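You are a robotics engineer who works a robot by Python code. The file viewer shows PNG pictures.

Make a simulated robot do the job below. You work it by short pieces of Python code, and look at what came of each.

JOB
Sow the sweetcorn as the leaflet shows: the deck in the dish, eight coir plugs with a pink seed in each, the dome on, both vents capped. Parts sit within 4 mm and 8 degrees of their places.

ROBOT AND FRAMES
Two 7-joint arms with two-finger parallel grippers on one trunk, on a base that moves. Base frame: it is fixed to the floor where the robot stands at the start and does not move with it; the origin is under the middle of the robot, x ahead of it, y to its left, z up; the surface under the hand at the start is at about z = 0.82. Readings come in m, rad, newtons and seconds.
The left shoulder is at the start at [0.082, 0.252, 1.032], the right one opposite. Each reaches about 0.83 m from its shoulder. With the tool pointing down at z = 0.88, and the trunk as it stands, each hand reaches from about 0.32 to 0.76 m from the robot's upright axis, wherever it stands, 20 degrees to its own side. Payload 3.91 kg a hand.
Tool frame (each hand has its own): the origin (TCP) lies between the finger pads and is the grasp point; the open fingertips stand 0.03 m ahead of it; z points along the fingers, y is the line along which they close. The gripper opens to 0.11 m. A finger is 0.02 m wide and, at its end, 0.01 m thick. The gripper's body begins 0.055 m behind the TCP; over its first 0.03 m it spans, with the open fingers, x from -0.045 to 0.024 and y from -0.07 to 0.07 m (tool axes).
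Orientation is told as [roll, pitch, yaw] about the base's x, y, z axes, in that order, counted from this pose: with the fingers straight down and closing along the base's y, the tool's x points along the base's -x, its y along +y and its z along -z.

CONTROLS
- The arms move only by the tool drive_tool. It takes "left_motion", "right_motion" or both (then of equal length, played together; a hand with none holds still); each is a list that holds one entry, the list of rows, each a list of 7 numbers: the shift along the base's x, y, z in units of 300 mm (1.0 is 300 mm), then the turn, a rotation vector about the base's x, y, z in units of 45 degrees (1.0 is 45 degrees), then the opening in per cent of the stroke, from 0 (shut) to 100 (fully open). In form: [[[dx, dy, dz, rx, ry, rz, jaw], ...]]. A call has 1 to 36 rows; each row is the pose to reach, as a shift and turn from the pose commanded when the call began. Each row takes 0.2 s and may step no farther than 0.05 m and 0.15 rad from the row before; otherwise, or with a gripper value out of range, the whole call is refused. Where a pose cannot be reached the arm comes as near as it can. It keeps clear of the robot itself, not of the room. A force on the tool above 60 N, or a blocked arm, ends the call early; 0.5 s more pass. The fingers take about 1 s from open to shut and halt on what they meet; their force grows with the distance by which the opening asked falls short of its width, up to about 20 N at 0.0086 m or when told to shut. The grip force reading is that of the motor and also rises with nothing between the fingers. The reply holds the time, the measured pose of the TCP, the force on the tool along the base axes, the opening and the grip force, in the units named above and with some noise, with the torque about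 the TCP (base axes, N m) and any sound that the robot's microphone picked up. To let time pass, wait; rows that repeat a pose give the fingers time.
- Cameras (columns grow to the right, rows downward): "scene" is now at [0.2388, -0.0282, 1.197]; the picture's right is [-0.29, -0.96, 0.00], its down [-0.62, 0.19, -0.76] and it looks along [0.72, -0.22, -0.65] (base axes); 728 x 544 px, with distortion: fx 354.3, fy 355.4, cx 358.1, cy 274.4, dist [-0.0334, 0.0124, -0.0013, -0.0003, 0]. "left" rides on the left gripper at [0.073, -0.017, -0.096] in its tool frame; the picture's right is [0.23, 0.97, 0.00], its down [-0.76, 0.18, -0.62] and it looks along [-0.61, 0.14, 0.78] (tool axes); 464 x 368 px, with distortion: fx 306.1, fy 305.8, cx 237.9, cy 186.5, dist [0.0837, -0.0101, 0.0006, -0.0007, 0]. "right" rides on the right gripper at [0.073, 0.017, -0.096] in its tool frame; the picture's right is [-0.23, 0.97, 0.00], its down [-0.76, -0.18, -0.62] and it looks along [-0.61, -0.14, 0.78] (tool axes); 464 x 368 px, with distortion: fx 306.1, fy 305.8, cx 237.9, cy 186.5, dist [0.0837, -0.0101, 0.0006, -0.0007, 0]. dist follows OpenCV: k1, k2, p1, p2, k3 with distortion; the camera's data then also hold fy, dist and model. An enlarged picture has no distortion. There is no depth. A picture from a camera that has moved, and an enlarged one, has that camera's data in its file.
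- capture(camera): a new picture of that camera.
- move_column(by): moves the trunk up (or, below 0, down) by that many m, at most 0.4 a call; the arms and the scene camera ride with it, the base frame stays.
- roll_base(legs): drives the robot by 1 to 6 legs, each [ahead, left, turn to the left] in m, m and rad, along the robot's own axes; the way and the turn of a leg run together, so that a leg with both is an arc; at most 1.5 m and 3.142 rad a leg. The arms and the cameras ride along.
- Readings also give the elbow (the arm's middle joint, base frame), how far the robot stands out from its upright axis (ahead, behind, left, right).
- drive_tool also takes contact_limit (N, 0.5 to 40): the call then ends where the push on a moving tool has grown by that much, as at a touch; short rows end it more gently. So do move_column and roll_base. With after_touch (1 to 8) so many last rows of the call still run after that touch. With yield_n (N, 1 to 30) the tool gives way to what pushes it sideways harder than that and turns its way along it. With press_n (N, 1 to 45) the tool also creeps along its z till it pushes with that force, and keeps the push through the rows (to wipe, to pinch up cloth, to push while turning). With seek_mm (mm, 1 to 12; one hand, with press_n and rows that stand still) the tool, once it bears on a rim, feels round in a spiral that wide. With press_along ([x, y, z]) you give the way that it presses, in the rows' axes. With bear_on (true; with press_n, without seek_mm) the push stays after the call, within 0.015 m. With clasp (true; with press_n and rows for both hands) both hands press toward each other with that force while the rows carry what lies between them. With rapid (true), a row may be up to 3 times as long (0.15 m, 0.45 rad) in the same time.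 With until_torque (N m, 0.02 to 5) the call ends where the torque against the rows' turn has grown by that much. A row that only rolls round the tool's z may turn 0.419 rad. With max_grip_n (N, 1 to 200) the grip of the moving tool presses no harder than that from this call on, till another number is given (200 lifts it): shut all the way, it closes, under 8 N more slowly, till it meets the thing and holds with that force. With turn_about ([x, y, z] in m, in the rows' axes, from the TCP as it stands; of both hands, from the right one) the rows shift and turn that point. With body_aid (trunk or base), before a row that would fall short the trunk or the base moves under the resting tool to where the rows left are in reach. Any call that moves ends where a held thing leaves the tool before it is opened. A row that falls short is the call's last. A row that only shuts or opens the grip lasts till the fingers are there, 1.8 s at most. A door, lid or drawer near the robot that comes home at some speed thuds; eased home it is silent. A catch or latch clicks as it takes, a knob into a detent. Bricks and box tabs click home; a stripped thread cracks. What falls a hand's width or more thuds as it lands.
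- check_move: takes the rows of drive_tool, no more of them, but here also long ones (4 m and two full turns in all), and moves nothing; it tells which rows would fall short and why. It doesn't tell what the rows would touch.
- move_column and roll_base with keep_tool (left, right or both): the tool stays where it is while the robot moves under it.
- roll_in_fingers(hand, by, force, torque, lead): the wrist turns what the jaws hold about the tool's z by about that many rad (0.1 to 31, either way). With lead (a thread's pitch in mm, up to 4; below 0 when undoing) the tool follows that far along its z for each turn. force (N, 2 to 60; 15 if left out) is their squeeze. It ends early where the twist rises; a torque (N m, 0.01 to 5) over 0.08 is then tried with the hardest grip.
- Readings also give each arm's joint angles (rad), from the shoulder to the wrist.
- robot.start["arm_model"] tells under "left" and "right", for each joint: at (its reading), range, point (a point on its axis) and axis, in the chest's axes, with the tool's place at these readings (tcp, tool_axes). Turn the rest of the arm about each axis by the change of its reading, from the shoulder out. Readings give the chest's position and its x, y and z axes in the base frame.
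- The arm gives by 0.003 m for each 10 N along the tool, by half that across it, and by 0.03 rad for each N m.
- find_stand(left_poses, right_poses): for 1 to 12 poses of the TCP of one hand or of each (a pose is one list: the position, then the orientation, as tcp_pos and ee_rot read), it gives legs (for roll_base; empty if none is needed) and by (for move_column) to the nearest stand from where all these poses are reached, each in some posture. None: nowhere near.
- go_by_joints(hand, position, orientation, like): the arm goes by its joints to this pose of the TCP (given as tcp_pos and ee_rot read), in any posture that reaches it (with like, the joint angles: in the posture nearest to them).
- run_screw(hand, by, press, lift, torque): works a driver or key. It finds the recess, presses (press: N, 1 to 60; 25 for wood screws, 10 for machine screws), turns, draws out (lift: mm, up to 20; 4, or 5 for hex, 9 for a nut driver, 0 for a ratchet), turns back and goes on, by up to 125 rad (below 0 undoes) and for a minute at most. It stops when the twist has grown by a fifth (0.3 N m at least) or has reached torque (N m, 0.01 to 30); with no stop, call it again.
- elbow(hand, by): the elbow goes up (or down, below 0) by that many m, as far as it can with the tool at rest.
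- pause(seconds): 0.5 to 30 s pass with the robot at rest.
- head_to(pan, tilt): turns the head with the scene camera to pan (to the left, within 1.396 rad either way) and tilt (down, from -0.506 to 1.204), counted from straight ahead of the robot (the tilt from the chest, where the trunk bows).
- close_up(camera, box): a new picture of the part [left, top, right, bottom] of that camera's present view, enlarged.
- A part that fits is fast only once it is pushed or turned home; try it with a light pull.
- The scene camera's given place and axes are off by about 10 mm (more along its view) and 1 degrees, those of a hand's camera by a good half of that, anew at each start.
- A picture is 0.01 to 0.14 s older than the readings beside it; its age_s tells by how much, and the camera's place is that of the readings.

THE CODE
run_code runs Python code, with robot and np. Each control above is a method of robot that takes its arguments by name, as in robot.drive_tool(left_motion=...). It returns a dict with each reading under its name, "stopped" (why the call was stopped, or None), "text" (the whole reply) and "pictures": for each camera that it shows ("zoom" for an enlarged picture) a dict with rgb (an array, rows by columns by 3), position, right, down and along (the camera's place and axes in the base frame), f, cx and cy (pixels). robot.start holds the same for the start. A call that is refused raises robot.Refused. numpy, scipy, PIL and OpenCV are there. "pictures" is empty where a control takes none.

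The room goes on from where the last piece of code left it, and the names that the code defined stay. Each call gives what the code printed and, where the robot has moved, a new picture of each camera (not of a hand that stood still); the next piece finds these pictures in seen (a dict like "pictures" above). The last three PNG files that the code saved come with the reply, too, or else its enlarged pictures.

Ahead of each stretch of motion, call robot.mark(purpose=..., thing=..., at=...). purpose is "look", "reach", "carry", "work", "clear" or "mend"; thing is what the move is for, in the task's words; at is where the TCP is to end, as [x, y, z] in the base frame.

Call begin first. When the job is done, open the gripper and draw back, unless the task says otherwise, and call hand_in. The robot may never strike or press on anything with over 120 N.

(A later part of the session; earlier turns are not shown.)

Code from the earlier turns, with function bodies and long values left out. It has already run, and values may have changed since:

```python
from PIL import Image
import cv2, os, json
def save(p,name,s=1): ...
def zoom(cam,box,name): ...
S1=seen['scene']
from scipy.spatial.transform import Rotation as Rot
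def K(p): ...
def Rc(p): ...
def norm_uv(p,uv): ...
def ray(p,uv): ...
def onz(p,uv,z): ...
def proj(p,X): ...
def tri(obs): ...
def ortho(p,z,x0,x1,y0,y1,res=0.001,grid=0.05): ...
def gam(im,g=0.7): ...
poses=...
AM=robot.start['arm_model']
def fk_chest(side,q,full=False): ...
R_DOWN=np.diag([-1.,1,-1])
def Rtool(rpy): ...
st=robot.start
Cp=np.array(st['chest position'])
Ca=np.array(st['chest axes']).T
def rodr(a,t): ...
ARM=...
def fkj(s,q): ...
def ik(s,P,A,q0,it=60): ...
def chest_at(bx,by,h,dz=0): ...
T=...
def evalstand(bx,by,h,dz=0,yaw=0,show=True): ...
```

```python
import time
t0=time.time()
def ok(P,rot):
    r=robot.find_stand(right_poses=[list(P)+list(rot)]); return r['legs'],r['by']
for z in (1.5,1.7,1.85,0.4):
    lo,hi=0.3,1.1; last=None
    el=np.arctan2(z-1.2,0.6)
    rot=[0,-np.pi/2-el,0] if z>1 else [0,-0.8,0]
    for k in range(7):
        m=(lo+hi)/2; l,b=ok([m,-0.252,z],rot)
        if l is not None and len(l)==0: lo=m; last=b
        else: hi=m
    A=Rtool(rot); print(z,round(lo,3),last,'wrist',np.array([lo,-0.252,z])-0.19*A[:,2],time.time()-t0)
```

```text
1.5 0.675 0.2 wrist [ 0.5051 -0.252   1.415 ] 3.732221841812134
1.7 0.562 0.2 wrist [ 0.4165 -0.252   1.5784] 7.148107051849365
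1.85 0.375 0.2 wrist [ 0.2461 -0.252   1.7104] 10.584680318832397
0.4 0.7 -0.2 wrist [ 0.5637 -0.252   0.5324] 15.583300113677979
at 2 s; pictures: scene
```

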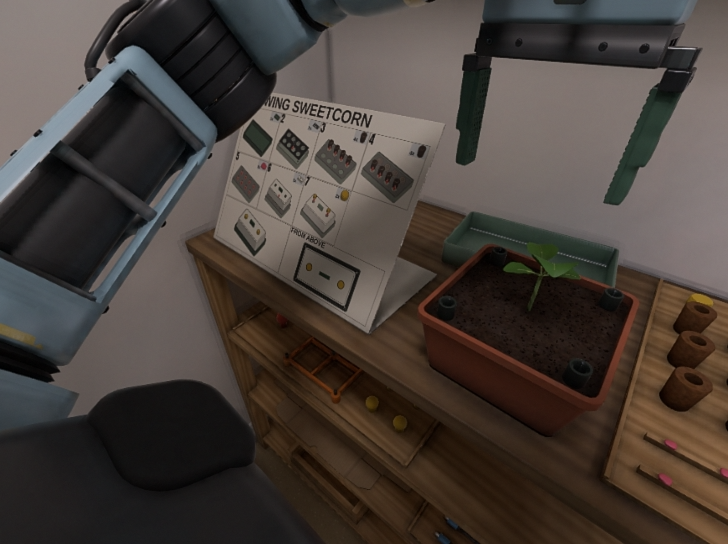

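```python
def onx(p,uv,x):
    o,d=ray(p,uv); return o+d*(x-o[0])/d[0]
print('corner',onx(S1,(331,60),0.92),'leaflet top right',[ (lambda o,d:o+d*(0.30-o[1])/d[1])(*ray(S1,uv)) for uv in [(446,123),(369,333)]])
print('floor/wall',onz(S1,(232,430),0),onz(S1,(190,330),0))
def chest2(bx,by,h,shx,shz,tilt):
    ca=Rot.from_euler('y',tilt).as_matrix(); cp=np.array([shx,0,shz])-ca@[0.02,0,0]
    Rz=Rot.from_euler('z',h).as_matrix(); return Rz@cp+[bx,by,0],Rz@ca
def ev(side,cp,ca,yaw=0.1,q0=None):
    q0=np.array(st[side+'_joint angles']) if q0 is None else q0
    print(side,'shoulder',cp+ca@ARM[side]['p'][1])
    for n,P in T.items():
        q,e,pts=ik(side,ca.T@(np.array(P)-cp),ca.T@Rtool([0,0,yaw]),q0,70)
        rg=ARM[side]['rng']; mg=np.minimum(q-rg[:,0],rg[:,1]-q); W=cp+pts@ca.T
        print('%-9s e%.4f mg%.2f j%d'%(n,e,mg.min(),mg.argmin()+1),q.round(2),'elb',W[3].round(2),'d %.3f'%np.linalg.norm(W[5]-W[1]))
ev('right',*chest2(0.16,0.16,0.75,0.0,1.23,0.15))
ev('left',*chest2(0.16,-0.2,-0.75,0.0,1.23,0.15))
ev('right',*chest2(0.16,0.3,0.3,0.081,1.031,0.593))
```

```text
corner [0.92   0.8132 1.0974] leaflet top right [array([0.6274, 0.3   , 1.0888]), array([0.492 , 0.3   , 0.8244])]
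floor/wall [0.3968 0.8506 0.    ] [0.5263 1.43   0.    ]
right shoulder [ 0.3318 -0.0244  1.23  ]
knob      e0.0581 mg0.00 j7 [ 1.5   2.4  -2.03  1.76 -1.51  0.95 -3.  ] elb [ 0.33 -0.36  1.27] d 0.455
dishHi    e0.0000 mg0.50 j6 [ 1.72  1.03 -1.64  1.52 -1.57  1.51 -2.01] elb [ 0.66 -0.09  1.23] d 0.506
holeFL    e0.0000 mg0.70 j6 [ 1.48  0.66 -1.61  1.   -1.64  1.31 -2.14] elb [0.65 0.03 1.16] d 0.590
holeFLhi  e0.0000 mg0.55 j6 [ 1.67  0.73 -1.65  1.13 -1.55  1.45 -2.09] elb [0.66 0.01 1.22] d 0.573
cap       e0.0000 mg0.18 j7 [ 1.01  1.39 -1.31  1.1  -1.47  1.12 -2.82] elb [ 0.6  -0.21  1.18] d 0.577
seedF     e0.0000 mg0.02 j7 [ 0.87  1.47 -1.27  1.05 -1.35  1.06 -2.98] elb [ 0.59 -0.23  1.19] d 0.584
seedN1    e0.0000 mg0.02 j4 [ 0.65  1.75 -1.49  2.49 -2.36  0.9  -1.46] elb [ 0.55 -0.28  1.26] d 0.263
seedN1hi  e0.0546 mg0.00 j4 [ 0.78  1.93 -1.44  2.51 -2.15  0.95 -1.59] elb [ 0.52 -0.29  1.3 ] d 0.256
seedN2    e0.0000 mg0.19 j4 [ 0.72  2.06 -1.84  2.32 -2.32  0.45 -1.82] elb [ 0.49 -0.3   1.33] d 0.312
plug      e0.0000 mg0.33 j4 [ 0.85  1.78 -1.36  2.18 -1.84  0.95 -1.98] elb [ 0.54 -0.28  1.26] d 0.349
dome      e0.1304 mg0.00 j7 [ 1.77  1.74 -2.03  0.83 -1.29  1.26 -3.  ] elb [ 0.54 -0.29  1.22] d 0.610
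domeHi    e0.0994 mg0.00 j7 [ 1.48  1.9  -1.41  1.06 -1.47  1.55 -3.  ] elb [ 0.5  -0.31  1.25] d 0.583
left shoulder [ 0.3318 -0.0156  1.23  ]
knob      e0.0000 mg0.67 j6 [ 1.51  0.62 -1.71  1.73 -1.79  1.34 -1.14] elb [ 0.65 -0.08  1.17] d 0.461
dishHi    e0.0000 mg0.32 j7 [ 1.17  1.92 -1.32  1.53 -1.38  1.32 -2.68] elb [0.5  0.27 1.28] d 0.503
holeFL    e0.0280 mg0.00 j7 [ 1.24  1.7  -1.8   1.04 -1.11  1.02 -3.  ] elb [0.55 0.24 1.23] d 0.586
holeFLhi  e0.0002 mg0.00 j7 [ 1.34  1.84 -1.54  1.16 -1.34  1.31 -3.  ] elb [0.52 0.26 1.25] d 0.569
cap       e0.0000 mg0.76 j7 [ 1.3   1.04 -1.49  1.09 -1.63  1.22 -2.24] elb [0.65 0.06 1.15] d 0.579
seedF     e0.0000 mg0.77 j6 [ 1.35  0.9  -1.53  1.03 -1.64  1.24 -2.15] elb [0.65 0.02 1.15] d 0.586
seedN1    e0.0000 mg0.03 j4 [ 0.67  1.56 -1.35  2.49 -2.3   1.11 -1.19] elb [0.57 0.21 1.2 ] d 0.264
seedN1hi  e0.0495 mg0.00 j4 [ 0.83  1.69 -1.33  2.51 -2.11  1.18 -1.24] elb [0.56 0.23 1.24] d 0.256
seedN2    e0.0000 mg0.21 j4 [ 1.13  1.09 -1.58  2.3  -2.14  1.37 -1.02] elb [0.63 0.09 1.13] d 0.316
plug      e0.0000 mg0.33 j4 [ 0.95  1.58 -1.33  2.18 -1.89  1.14 -1.62] elb [0.58 0.21 1.22] d 0.349
dome      e0.0000 mg0.61 j6 [ 1.57  0.49 -1.62  0.78 -1.58  1.4  -2.  ] elb [ 0.64 -0.13  1.18] d 0.615
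domeHi    e0.0000 mg0.46 j6 [ 1.82  0.58 -1.7   1.01 -1.46  1.55 -1.87] elb [ 0.65 -0.1   1.25] d 0.589
right shoulder [0.3119 0.0832 1.031 ]
knob      e0.1689 mg0.00 j7 [ 1.93  1.99 -1.3   1.36 -1.49  1.65 -3.  ] elb [ 0.3  -0.25  1.07] d 0.536
dishHi    e0.0000 mg0.18 j6 [ 2.53  0.76 -1.6   1.44 -1.33  1.83 -2.24] elb [ 0.61 -0.04  1.12] d 0.522
holeFL    e0.0000 mg0.41 j6 [ 2.29  0.56 -1.63  1.32 -1.47  1.6  -2.18] elb [0.64 0.03 1.07] d 0.542
holeFLhi  e0.0000 mg0.26 j6 [ 2.47  0.51 -1.63  1.21 -1.35  1.74 -2.23] elb [0.63 0.04 1.12] d 0.560
cap       e0.0295 mg0.00 j7 [ 2.18  1.12 -1.53  0.96 -1.59  1.61 -3.  ] elb [ 0.56 -0.14  1.03] d 0.596
seedF     e0.0848 mg0.00 j7 [ 2.18  1.15 -1.54  0.81 -1.6   1.61 -3.  ] elb [ 0.55 -0.15  1.03] d 0.612
seedN1    e0.0104 mg0.00 j4 [ 1.58  2.12 -1.1   2.51 -1.43  1.31 -2.47] elb [ 0.29 -0.24  1.13] d 0.256
seedN1hi  e0.0000 mg0.02 j4 [ 1.67  2.13 -0.91  2.5  -1.24  1.5  -2.5 ] elb [ 0.28 -0.24  1.12] d 0.261
seedN2    e0.0020 mg0.00 j7 [ 1.81  2.27 -1.37  2.19 -1.43  1.38 -3.  ] elb [ 0.22 -0.23  1.1 ] d 0.347
plug      e0.0000 mg0.39 j4 [ 1.53  1.73 -0.84  2.13 -1.44  1.6  -2.51] elb [ 0.4  -0.24  1.07] d 0.364
dome      e0.2248 mg0.00 j7 [ 2.46  1.08 -1.83  0.16 -1.53  1.67 -3.  ] elb [ 0.53 -0.17  1.07] d 0.637
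domeHi    e0.2733 mg0.00 j7 [ 2.92  1.2  -1.95  0.51 -1.72  1.86 -3.  ] elb [ 0.55 -0.13  1.14] d 0.643
at 2 s; pictures: none, as the robot has not moved
```

```python
import pickle
def cu(cam,box):
    return robot.close_up(camera=cam,box=[int(round(b)) for b in box])['pictures']['zoom']
def mosaic(cam,s=3,box=None):
    # undistorted enlarged picture of the whole view, stitched from close-ups
    base=robot.capture(camera=cam)['pictures'][cam]; H,W=base['rgb'].shape[:2]
    l,t,r_,b=box if box is not None else (0,0,W,H)
    f=base['f']*s; cx=(base['cx']-l+0.5)*s-0.5; cy=(base['cy']-t+0.5)*s-0.5
    w,h=int((r_-l)*s),int((b-t)*s)
    acc=np.zeros((h,w,3),np.float32); wt=np.zeros((h,w),np.float32)
    tw,th=W/s,H/s
    nx=max(1,int(np.ceil((r_-l-tw)/(tw*0.85)))+1); ny=max(1,int(np.ceil((b-t-th)/(th*0.85)))+1)
    ps=[]
    for x in np.linspace(l,max(l,r_-tw),nx):
        for y in np.linspace(t,max(t,b-th),ny):
            p=cu(cam,[x,y,min(W,x+tw),min(H,y+th)]); ps.append(p)
            Hm=np.array([[f,0,cx],[0,f,cy],[0,0,1]])@np.linalg.inv(K(p))
            hh,ww=p['rgb'].shape[:2]
            m=np.minimum.outer(np.minimum(np.arange(hh),np.arange(hh)[::-1]),np.minimum(np.arange(ww),np.arange(ww)[::-1])).astype(np.float32)
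            mw=cv2.warpPerspective(m,Hm,(w,h)); acc+=cv2.warpPerspective(p['rgb'].astype(np.float32),Hm,(w,h))*mw[...,None]; wt+=mw
    out=dict(position=np.mean([p['position'] for p in ps],0),right=np.mean([p['right'] for p in ps],0),down=np.mean([p['down'] for p in ps],0),along=np.mean([p['along'] for p in ps],0),f=f,cx=cx,cy=cy,rgb=np.clip(acc/np.maximum(wt,1e-6)[...,None],0,255).astype(np.uint8),cam=cam)
    out['spread']=np.std([p['position'] for p in ps],0)
    return out
t0=time.time()
M={}
M['L0']=mosaic('left',3); M['R0']=mosaic('right',3)
print(time.time()-t0,M['L0']['spread'])
Image.fromarray(gam(M['L0']['rgb'])).save('a.png'); Image.fromarray(M['R0']['rgb']).save('b.png')
```

```text
32.13147735595703 [0. 0. 0.]
at 2 s; pictures: a.png, b.png
```

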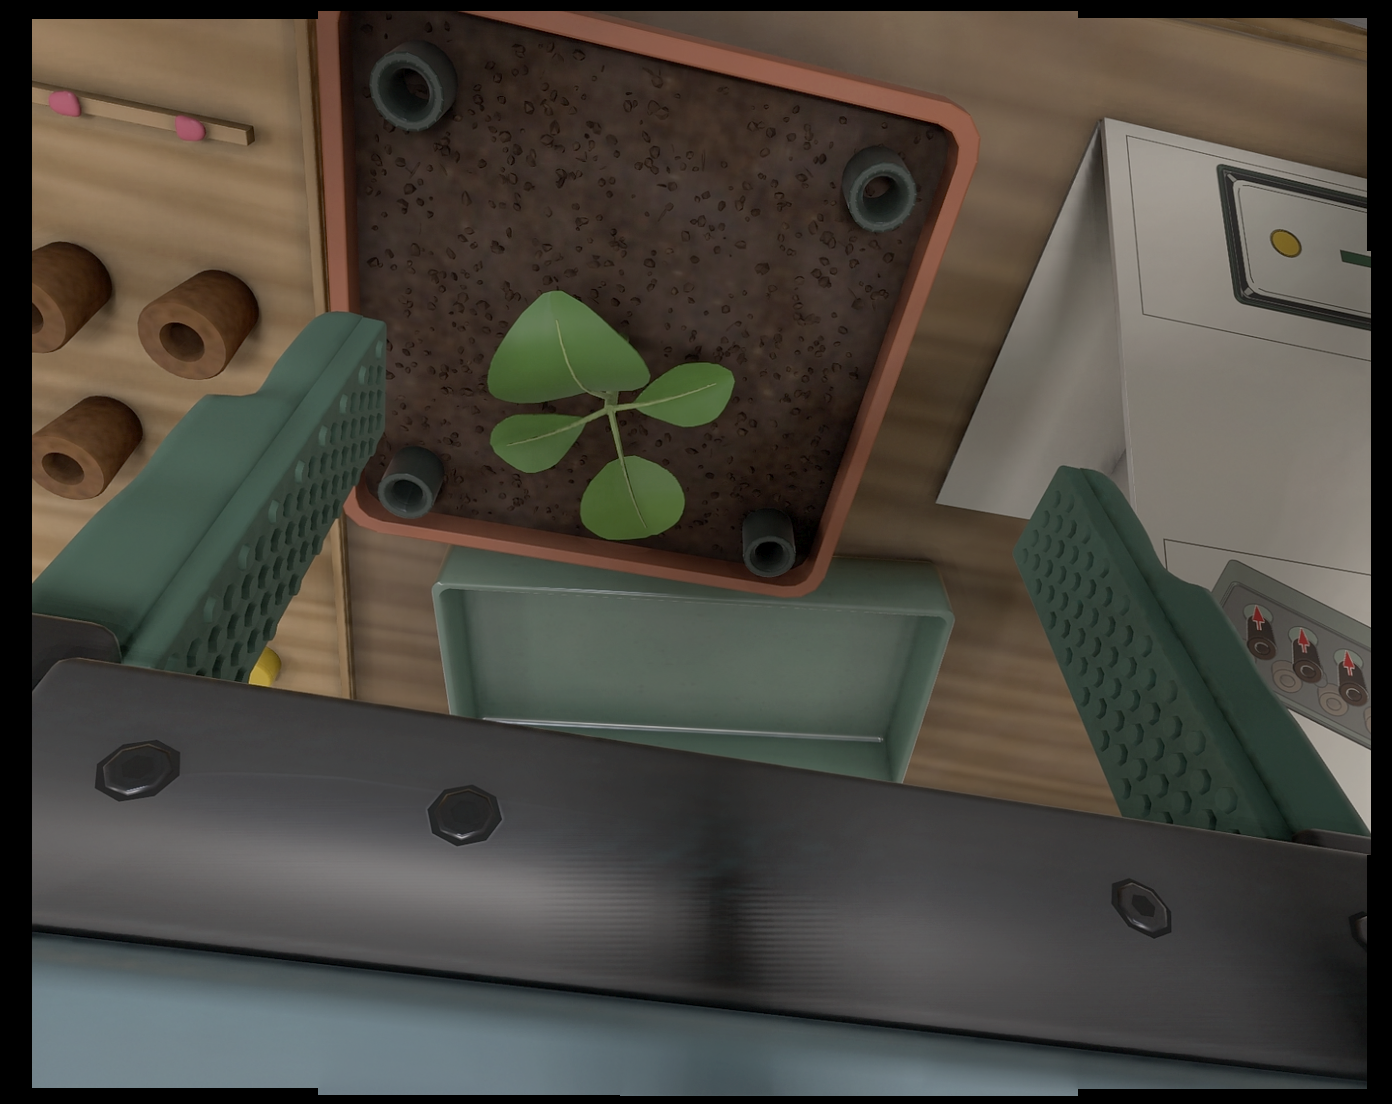

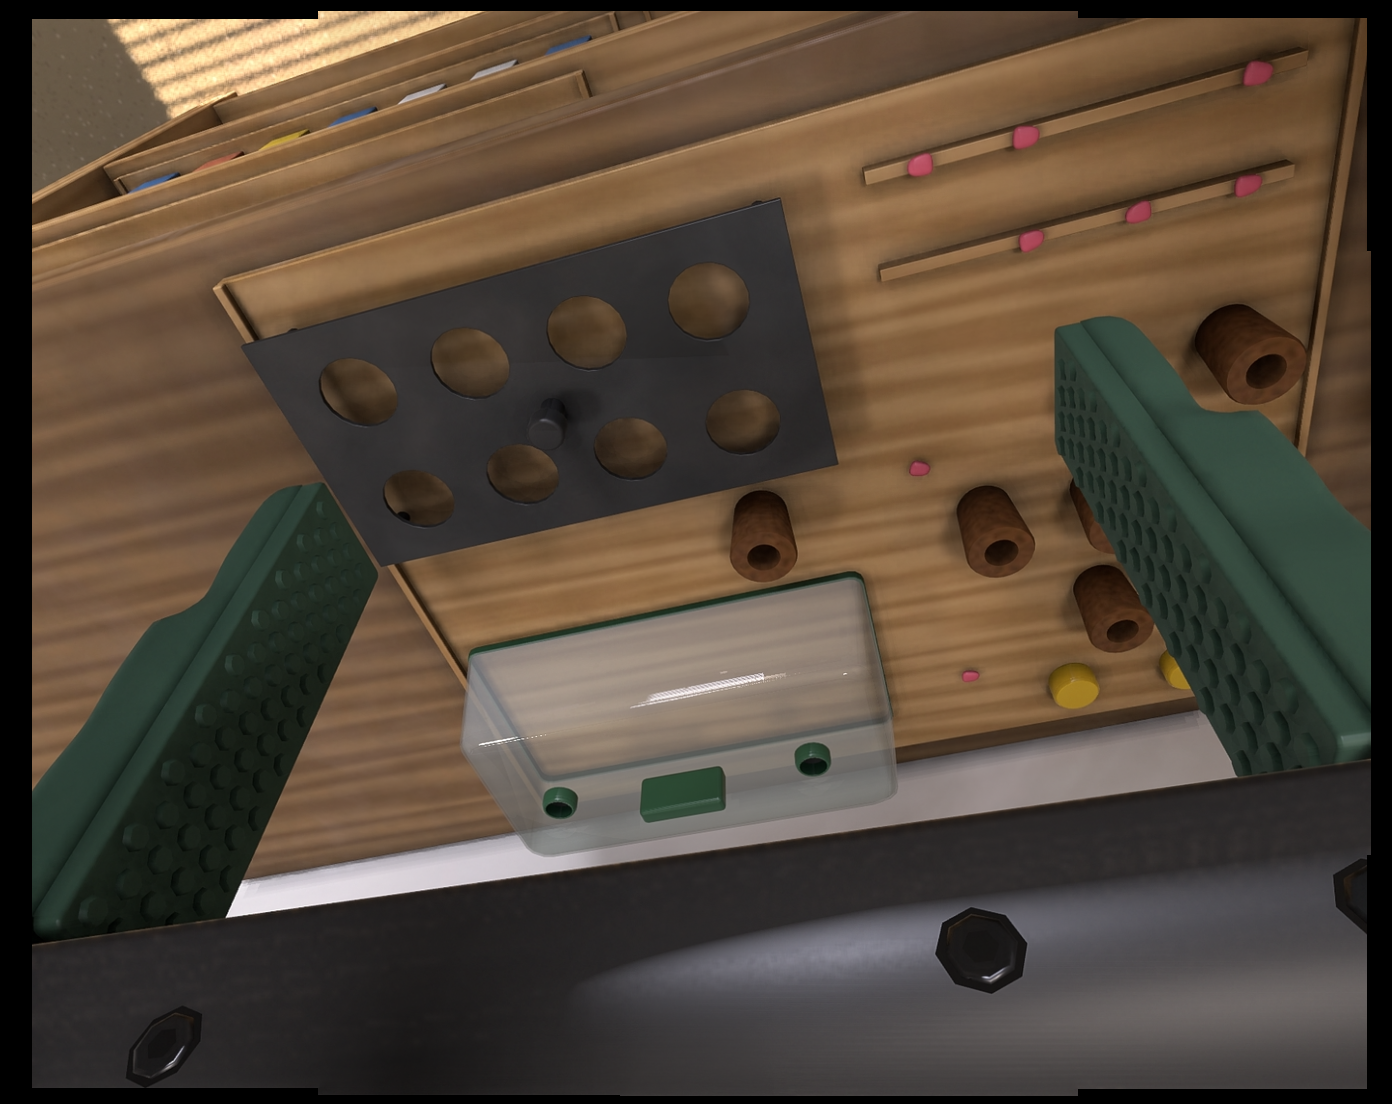

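```python
M['S1']=mosaic('scene',3,[430,180,728,420])
robot.mark(purpose="reach",thing="deck",at=[0.585,-0.375,0.90])
r=robot.move_column(by=0.2,keep_tool='both')
print(r['text'])
```

```text
clock: 5.4
left_tcp_pos: [0.5061, 0.1488, 1.1184]
left_ee_rot: [0.0, 0.003, 0.0]
left_ft_force: [0.3, -0.2, 0.4]
left_moment: [0.04, 0.01, 0.0]
left_width: 0.11
left_grip_force: 0.1
left_joint angles: [1.974, 0.529, -1.641, 1.548, -1.408, 1.6, -2.126]
left_elbow: [0.3179, 0.395, 1.2947]
right_tcp_pos: [0.4647, -0.2704, 1.1583]
right_ee_rot: [-0.001, 0.003, 0.001]
right_ft_force: [-0.6, 1.1, -0.4]
right_moment: [0.01, 0.03, -0.01]
right_width: 0.1101
right_grip_force: 0.1
right_joint angles: [2.295, 0.838, -1.936, 1.749, -1.239, 1.539, -2.297]
right_elbow: [0.2375, -0.4817, 1.3509]
trunk travel left (down, up): [-0.493, 0.022]
robot x, y, heading: [0.0022, 0.0001, -0.002]
stands out: [0.557, 0.28, 0.462, 0.557]
chest position: [0.0015, -0.0003, 1.2438]
chest axes: [[0.9766, 0.0, -0.215], [0.0, 1.0, 0.0], [0.215, 0.0, 0.9766]]
head pan, tilt: [0.75, 0.649]
at 5 s; pictures: scene, 094_zoom.png, 095_zoom.png, 096_zoom.png
```

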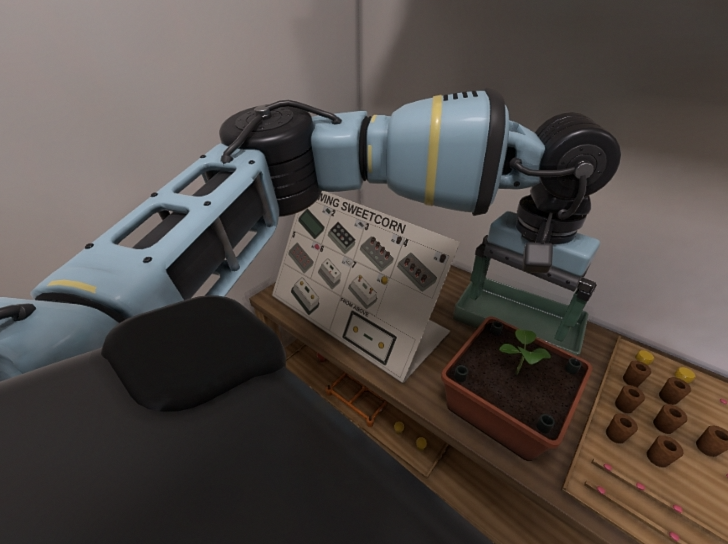

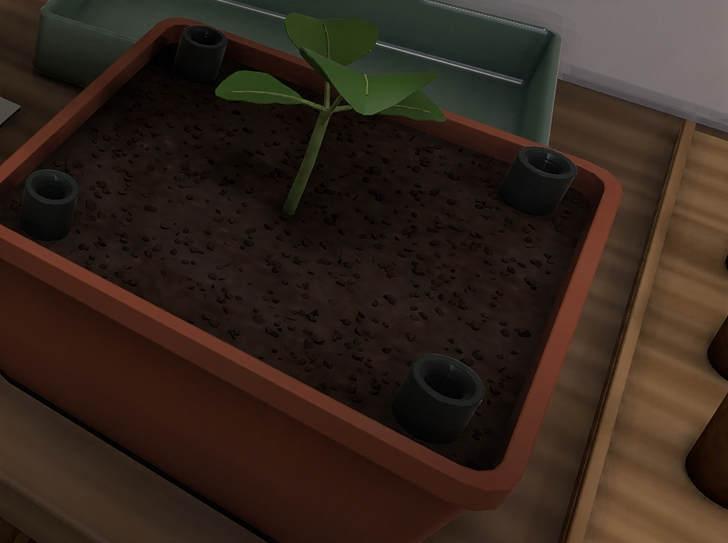

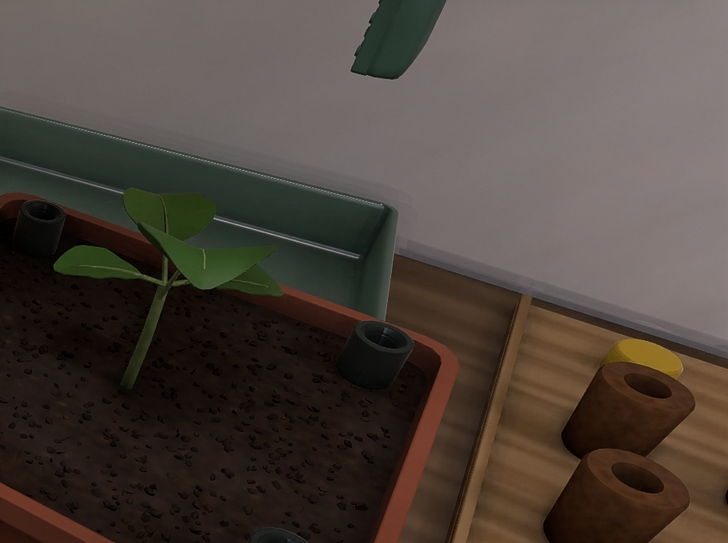

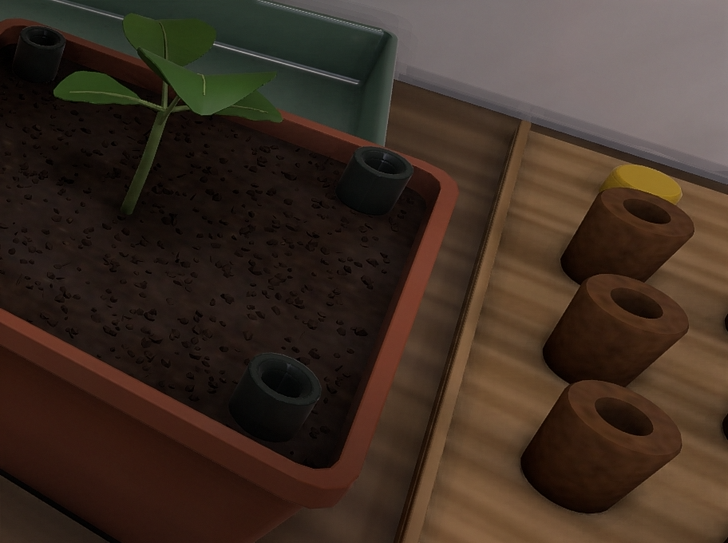

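```python
Cp2=np.array(r['chest position']); Ca2=np.array(r['chest axes']).T
def chest3(bx,by,h):
    Rz=Rot.from_euler('z',h).as_matrix(); return Rz@(Cp2-[0.0022,0,0])+[bx,by,0],Rz@Ca2
ev('left',*chest3(0.15,-0.133,-0.62),yaw=0.15,q0=np.array(r['left_joint angles']))
M['S2']=mosaic('scene',3,[430,190,728,470])
p=cu('scene',[430,90,650,330]); save(p,'a.png')
Image.fromarray(gam(M['S2']['rgb'])).save('b.png')
```

```text
left shoulder [0.3116 0.0609 1.2395]
knob      e0.0000 mg0.67 j2 [ 1.59  0.27 -1.73  1.36 -1.72  1.33 -1.25] elb [ 0.61 -0.08  1.17] d 0.536
dishHi    e0.0000 mg0.55 j6 [ 1.31  1.63 -1.22  1.57 -1.54  1.45 -2.43] elb [0.52 0.33 1.25] d 0.496
holeFL    e0.0000 mg0.21 j7 [ 1.02  1.51 -1.29  1.14 -1.39  1.11 -2.79] elb [0.54 0.31 1.21] d 0.572
holeFLhi  e0.0000 mg0.26 j7 [ 1.26  1.63 -1.28  1.26 -1.47  1.36 -2.74] elb [0.52 0.33 1.24] d 0.552
cap       e0.0000 mg0.70 j4 [ 1.45  0.63 -1.55  0.73 -1.62  1.25 -2.27] elb [0.63 0.04 1.15] d 0.619
seedF     e0.0000 mg0.49 j4 [ 1.46  0.43 -1.55  0.53 -1.62  1.26 -2.28] elb [ 0.62 -0.02  1.14] d 0.634
seedN1    e0.0000 mg0.17 j4 [ 1.05  1.2  -1.5   2.35 -2.21  1.33 -1.16] elb [0.58 0.24 1.14] d 0.304
seedN1hi  e0.0000 mg0.05 j4 [ 1.22  1.26 -1.5   2.46 -2.05  1.41 -1.14] elb [0.58 0.25 1.17] d 0.271
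seedN2    e0.0000 mg0.45 j4 [ 1.38  0.76 -1.72  2.07 -2.05  1.35 -0.98] elb [0.63 0.09 1.13] d 0.380
plug      e0.0000 mg0.48 j4 [ 1.28  1.22 -1.49  2.04 -1.91  1.3  -1.52] elb [0.59 0.23 1.17] d 0.387
dome      e0.0406 mg0.11 j4 [ 1.62 -0.01 -1.62  0.15 -1.54  1.39 -2.21] elb [ 0.59 -0.11  1.19] d 0.635
domeHi    e0.0143 mg0.10 j4 [ 1.81 -0.04 -1.6   0.13 -1.54  1.58 -2.2 ] elb [ 0.59 -0.13  1.25] d 0.637
at 5 s; pictures: a.png, b.png
```

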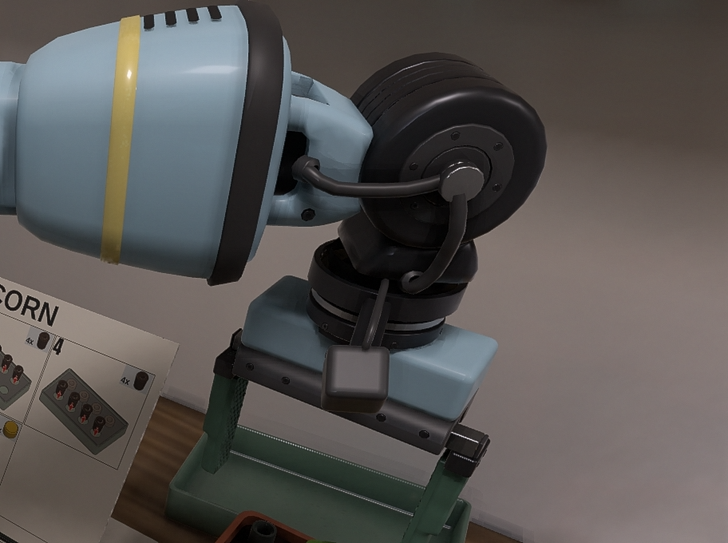

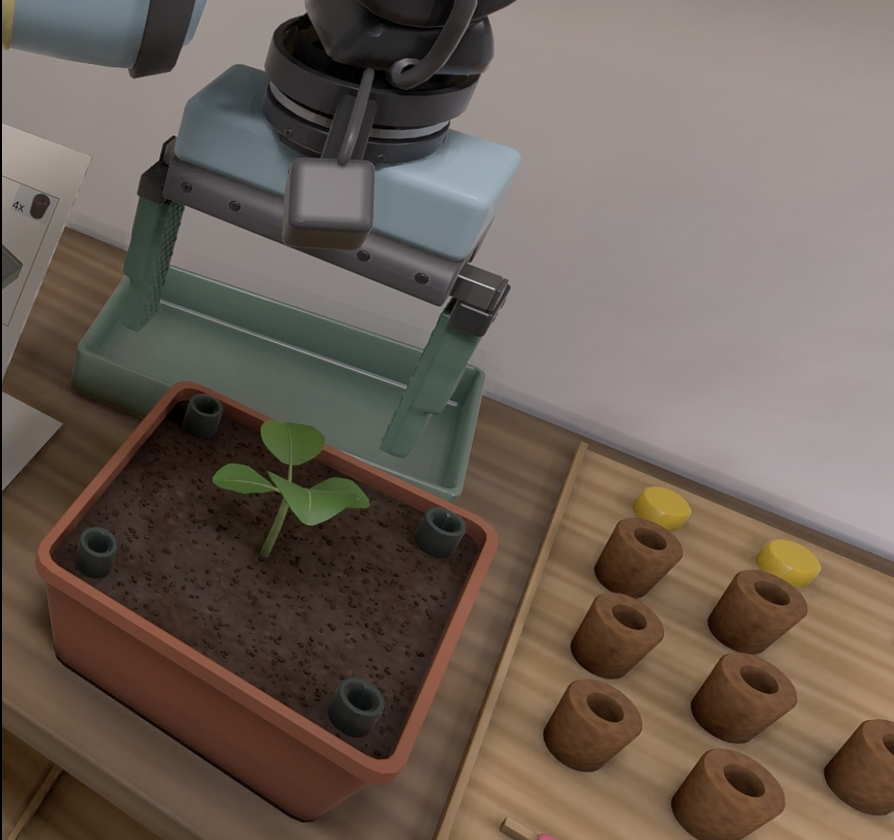

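```python
r=robot.roll_base(legs=[[0.184,-0.083,-0.618]])
print(r['text'])
```

```text
clock: 7.9
left_tcp_pos: [0.646, -0.3083, 1.1173]
left_ee_rot: [0.0, 0.001, -0.621]
left_ft_force: [-0.9, 0.8, 0.3]
left_moment: [0.01, -0.04, -0.02]
left_width: 0.11
left_grip_force: 0.0
left_joint angles: [1.976, 0.529, -1.639, 1.548, -1.408, 1.6, -2.124]
left_elbow: [0.6371, 0.0024, 1.2951]
right_tcp_pos: [0.3687, -0.6219, 1.1602]
right_ee_rot: [0.001, -0.001, -0.621]
right_ft_force: [-0.2, 0.3, 0.1]
right_moment: [0.01, 0.01, -0.02]
right_width: 0.1101
right_grip_force: 0.1
right_joint angles: [2.297, 0.838, -1.934, 1.749, -1.237, 1.541, -2.297]
right_elbow: [0.0622, -0.6616, 1.3515]
trunk travel left (down, up): [-0.493, 0.022]
robot x, y, heading: [0.1487, -0.1329, -0.624]
stands out: [0.557, 0.28, 0.462, 0.557]
chest position: [0.1484, -0.1341, 1.2441]
chest axes: [[0.7943, -0.5682, -0.2148], [0.5819, 0.8133, 0.0004], [0.1745, -0.1253, 0.9766]]
head pan, tilt: [0.75, 0.649]
at 8 s; pictures: scene, right, left
```

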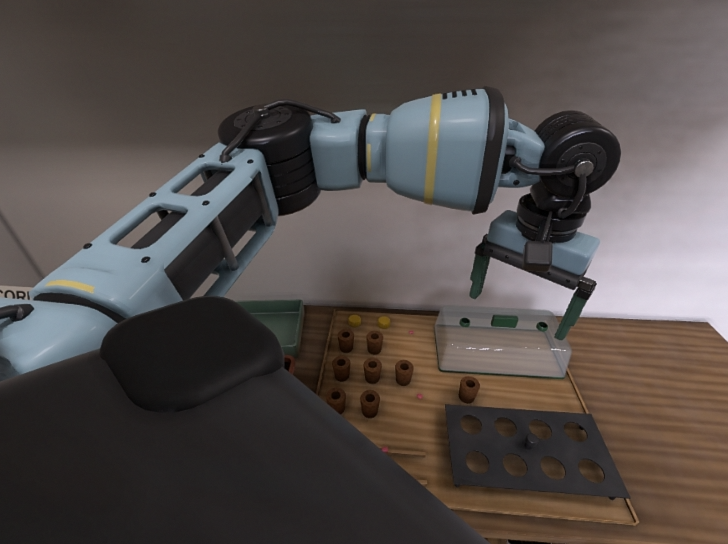

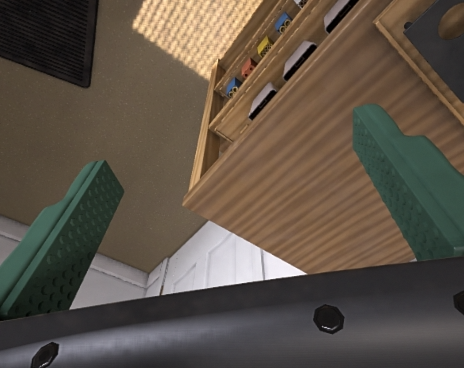

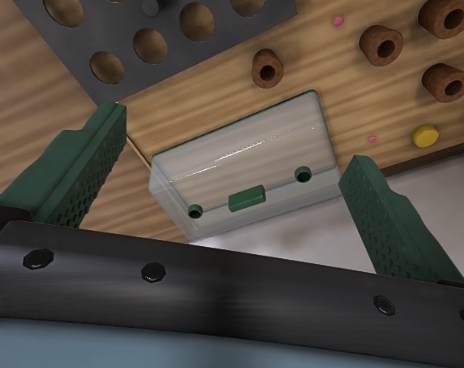

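```python
last=r
def keep(name,cam='left',s=3,box=None):
    m=mosaic(cam,s,box); 
    if cam=='left':
        m['tcp']=np.array(last['left_tcp_pos']); m['rpy']=np.array(last['left_ee_rot']); m['w']=last['left_width']
    M[name]=m; return m
M['L0'].update(tcp=np.array(st['left_tcp_pos']),rpy=np.array(st['left_ee_rot']),w=0.11)
keep('L1',box=[0,0,464,275]); keep('S3','scene',3,[220,280,660,530])
Image.fromarray(gam(M['L1']['rgb'],0.85)).save('a.png'); Image.fromarray(gam(M['S3']['rgb'],0.8)).save('b.png')
for n in ('L0','L1'):
    m=M[n]; A=Rtool(m['rpy']); print(A.T@(m['position']-m['tcp']),A.T@Rc(m))
```

```text
[ 0.072  -0.019  -0.0961] [[ 0.2265 -0.7604 -0.6087]
 [ 0.974   0.1776  0.1406]
 [ 0.0012 -0.6247  0.7809]]
[ 0.0738 -0.0161 -0.0967] [[ 0.2279 -0.7599 -0.6088]
 [ 0.9737  0.1778  0.1426]
 [-0.0001 -0.6253  0.7804]]
at 8 s; pictures: a.png, b.png
```

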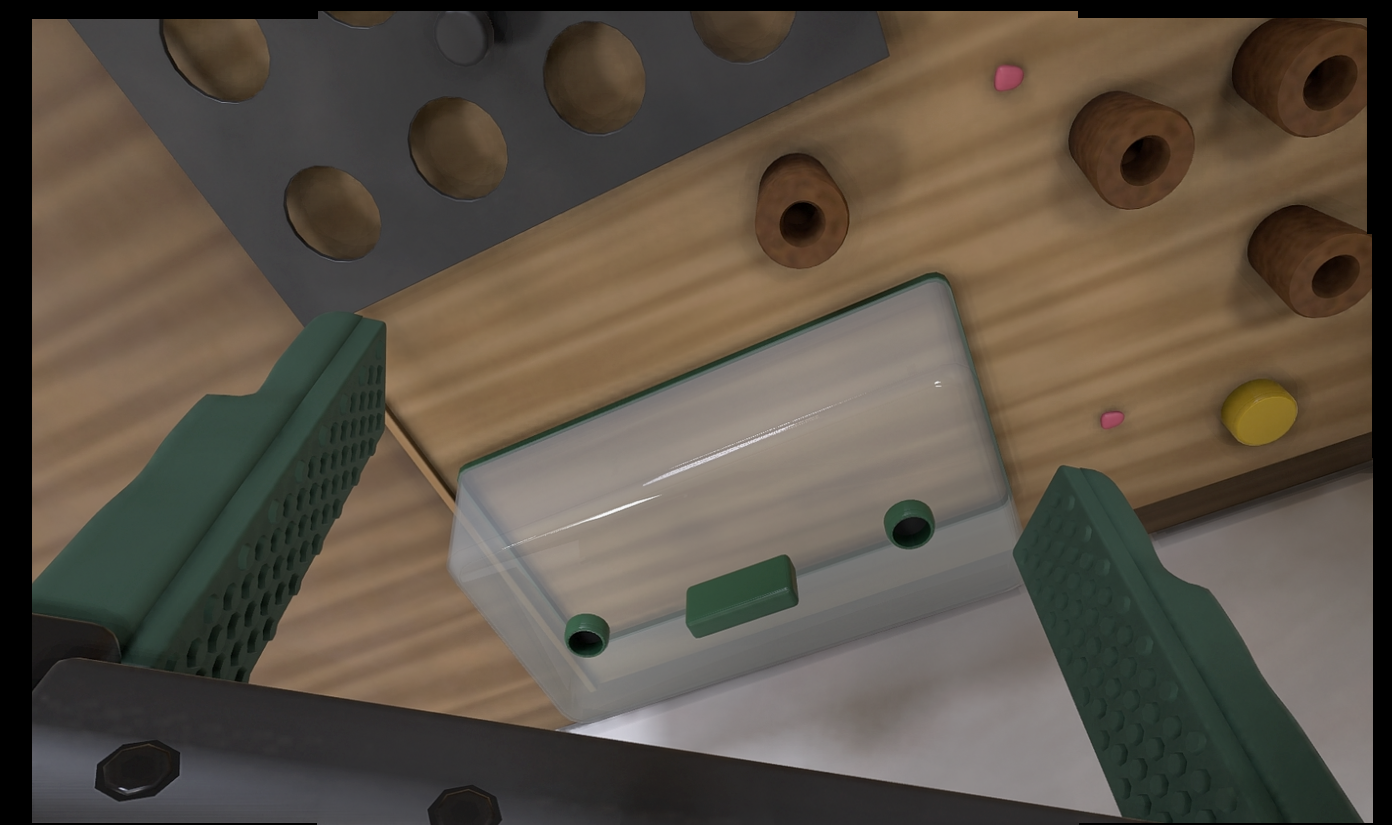

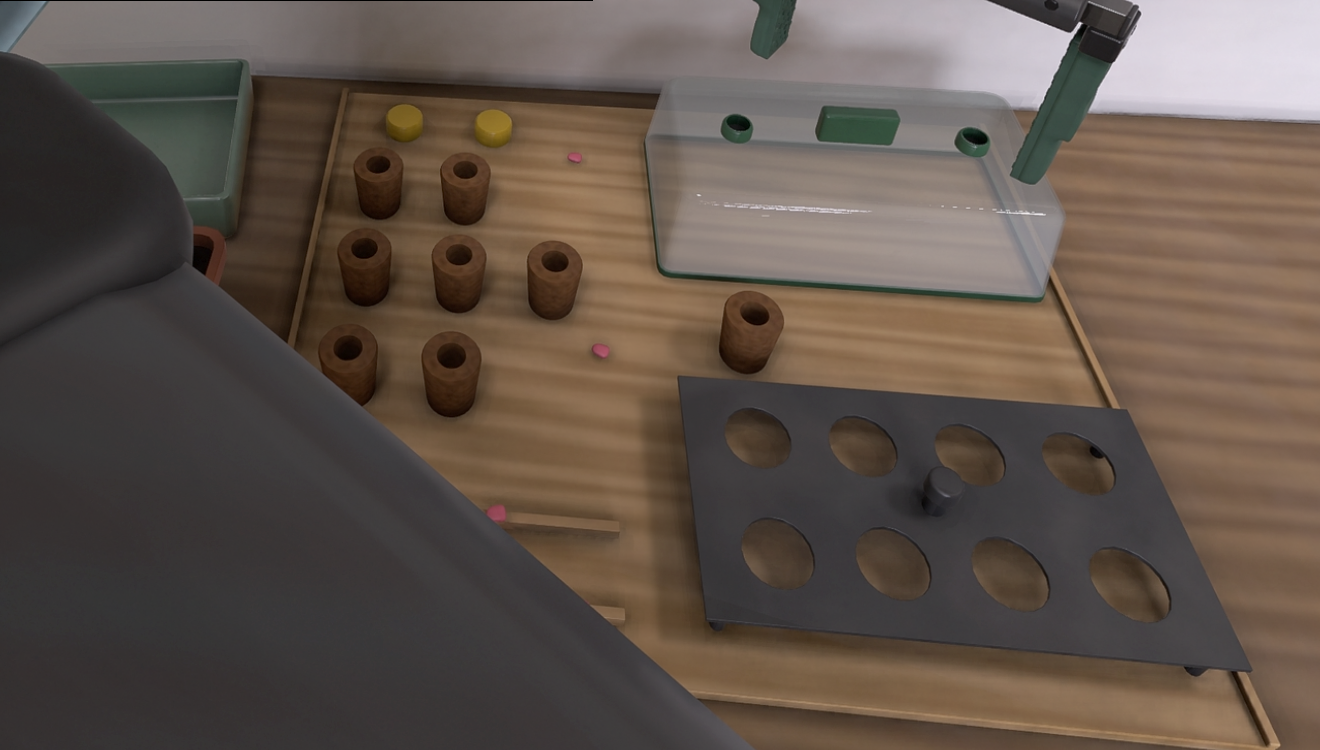

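```python
for k in range(3):
    c=robot.capture(camera='left'); print(c['text'][:600]); p=c['pictures']['left']; print(p['position'],p['along'])
print(seen['left']['position'],seen['left']['along'])
print(robot.check_move(left_motion=[[[0,0,0,0,0,0,100]]])['text'])
print(open('pics/'+sorted(f for f in os.listdir('pics') if f.endswith('left.json'))[-1]).read())
Cp3=np.array(last['chest position']); Ca3=np.array(last['chest axes']).T
P,A,pts,J=fkj('left',last['left_joint angles']); print(Cp3+Ca3@P, last['left_tcp_pos'])
```

```text
taken
[ 0.5767 -0.2785  1.2141] [ 0.5775 -0.2378 -0.781 ]
taken
[ 0.5767 -0.2785  1.2141] [ 0.5775 -0.2378 -0.781 ]
taken
[ 0.5767 -0.2785  1.2141] [ 0.5775 -0.2378 -0.781 ]
[ 0.5767 -0.2785  1.2141] [ 0.5775 -0.2378 -0.781 ]
every row is in reach
{"position": [0.5767, -0.2785, 1.2141], "right": [0.3812, 0.9245, 0.0004], "down": [0.722, -0.2979, 0.6246], "along": [0.5775, -0.2378, -0.781], "f": 306.1, "cx": 237.9, "cy": 186.5, "fy": 305.8, "dist": [0.0837, -0.0101, 0.0006, -0.0007, 0], "model": "radial", "age_s": 0.038}
[ 0.6445 -0.3066  1.119 ] [0.646, -0.3083, 1.1173]
at 8 s; pictures: scene
```

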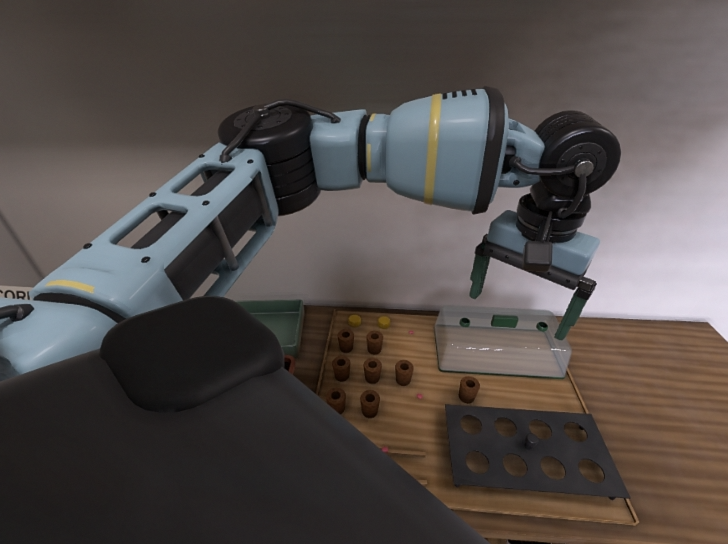

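```python
print('knob',tri([(M['L1'],(462,38)),(M['S3'],(946,481)),(M['R0'],(546,434))]))
MOUNT_T=np.array([0.073,-0.017,-0.096])
MOUNT_R=np.mean([Rtool(M[n]['rpy']).T@Rc(M[n]) for n in ('L0','L1')],0); U_,_,V_=np.linalg.svd(MOUNT_R); MOUNT_R=U_@V_
def tool_from_pic(p):
    A=Rc(p)@MOUNT_R.T; return np.array(p['position'])-A@MOUNT_T, A
def rpy_of(A): return Rot.from_matrix(A@R_DOWN).as_euler('xyz')
def now():
    p=robot.capture(camera='left')['pictures']['left']; return tool_from_pic(p)
def make_rows(P0,A0,j0,wps,vmax=0.04,wmax=0.12,blend=0.04,acc=0.016):
    # wps: (pos, rpy or yaw, jaw per cent or None)
    X=[np.r_[0,0,0,0,0,0,j0]]
    for pos,o,j in wps:
        A=A0 if o is None else Rtool([0,0,o] if np.isscalar(o) else o)
        X.append(np.r_[np.array(pos)-P0,Rot.from_matrix(A@A0.T).as_rotvec(),X[-1][6] if j is None else j])
    X=np.array(X,float)
    def dist(a,b): return max(np.linalg.norm(a[:3]-b[:3]),np.linalg.norm(a[3:6]-b[3:6])*vmax/wmax,1e-6)
    pts=[X[0]]
    for i in range(1,len(X)-1):
        d0,d1=dist(X[i-1],X[i]),dist(X[i],X[i+1]); a=X[i]+(X[i-1]-X[i])*min(0.5,blend/d0); b=X[i]+(X[i+1]-X[i])*min(0.5,blend/d1)
        for t in np.linspace(0,1,12): pts.append((1-t)**2*a+2*t*(1-t)*X[i]+t*t*b)
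    pts.append(X[-1]); pts=np.array(pts)
    s=np.r_[0,np.cumsum([dist(a,b) for a,b in zip(pts[:-1],pts[1:])])]; L=s[-1]
    n=1
    while True:
        k=np.arange(n); v=np.minimum(vmax,acc*np.minimum(k+0.6,n-k-0.4))
        if v.sum()>=L: break
        n+=1
    ss=np.cumsum(v)*L/v.sum()
    out=np.stack([np.interp(ss,s,pts[:,c]) for c in range(7)],1)
    return out
def to_rows(out): return [[[float(x) for x in np.r_[o[:3]/0.3,o[3:6]/(np.pi/4),np.clip(o[6],0,100)]] for o in out]]
JAW=100.
LOG=[]
def brief(r):
    P,A=now(); LOG.append((P,rpy_of(A),np.array(r['left_tcp_pos']),np.array(r['left_ee_rot'])))
    print('t',r['clock'],'stopped',r['stopped'],'| cam-tcp',P.round(4),rpy_of(A).round(3),'| read',r['left_tcp_pos'],r['left_ee_rot'],'| F',r['left_ft_force'],'M',r['left_moment'],'w',r['left_width'],'g',r['left_grip_force'],'| elb',r['left_elbow'],'q',r['left_joint angles'])
    known=('clock','left_','right_','trunk travel','robot x','stands out','chest ','head pan','stopped')
    for ln in r['text'].split('\n'):
        if ln and not ln.startswith(known): print('  >>',ln)
def go(wps,hold=0,check=True,kw={},**k):
    global last,JAW
    P0,A0=now(); out=make_rows(P0,A0,JAW,wps,**k)
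    if hold: out=np.vstack([out]+[out[-1:]]*hold)
    rows=to_rows(out)
    if check:
        c=robot.check_move(left_motion=rows)['text']
        if 'every row is in reach' not in c: print('CHECK:',c); return None
    last=robot.drive_tool(left_motion=rows,**kw); JAW=out[-1][6]; print('rows',len(out),'aim',np.array(wps[-1][0])); brief(last); return last
def pct(w): return w/0.11*100
print(now()[0])
go([([0.583,-0.365,1.02],0.03,pct(0.05))])
```

```text
knob (array([ 0.5932, -0.3776,  0.8847]), [0.0055, 0.0045, 0.0043])
[ 0.646  -0.307   1.1181]
rows 8 aim [ 0.583 -0.365  1.02 ]
t 10.3 stopped None | cam-tcp [ 0.5821 -0.3641  1.0207] [0.004 0.003 0.031] | read [0.5821, -0.3653, 1.0209] [0.005, 0.002, 0.031] | F [0.5, 0.0, -0.4] M [0.0, 0.0, 0.01] w 0.0501 g 0.0 | elb [0.6255, -0.0604, 1.2484] q [1.833, 0.337, -1.721, 1.525, -1.52, 1.44, -1.307]
  >> left joints allow a turn about the tool's z of: [1.571, -4.363]
at 10 s; pictures: scene, left
```

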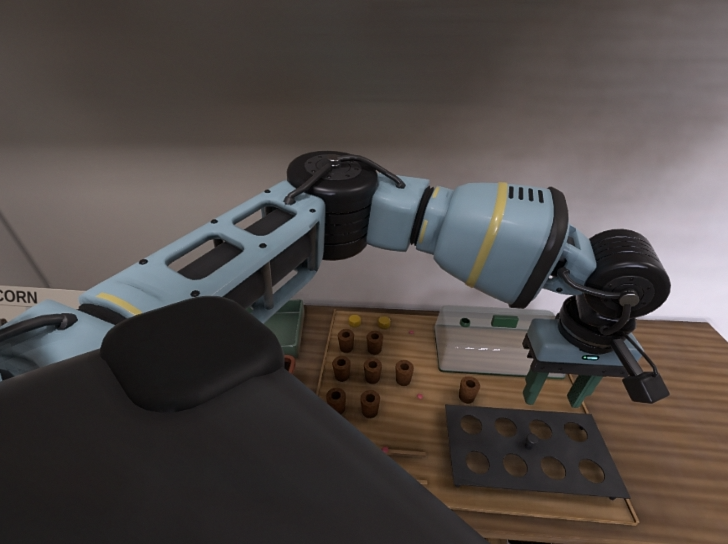

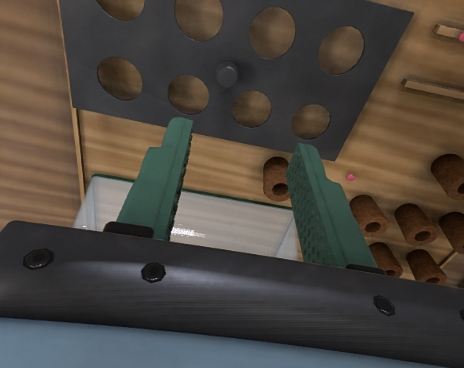

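```python
keep('L2',box=[0,0,464,290])
Image.fromarray(gam(M['L2']['rgb'],0.85)).save('a.png')
p=cu('left',[140,95,340,255]); save(p,'b.png'); F2=p
```

```text
at 10 s; pictures: a.png, b.png
```

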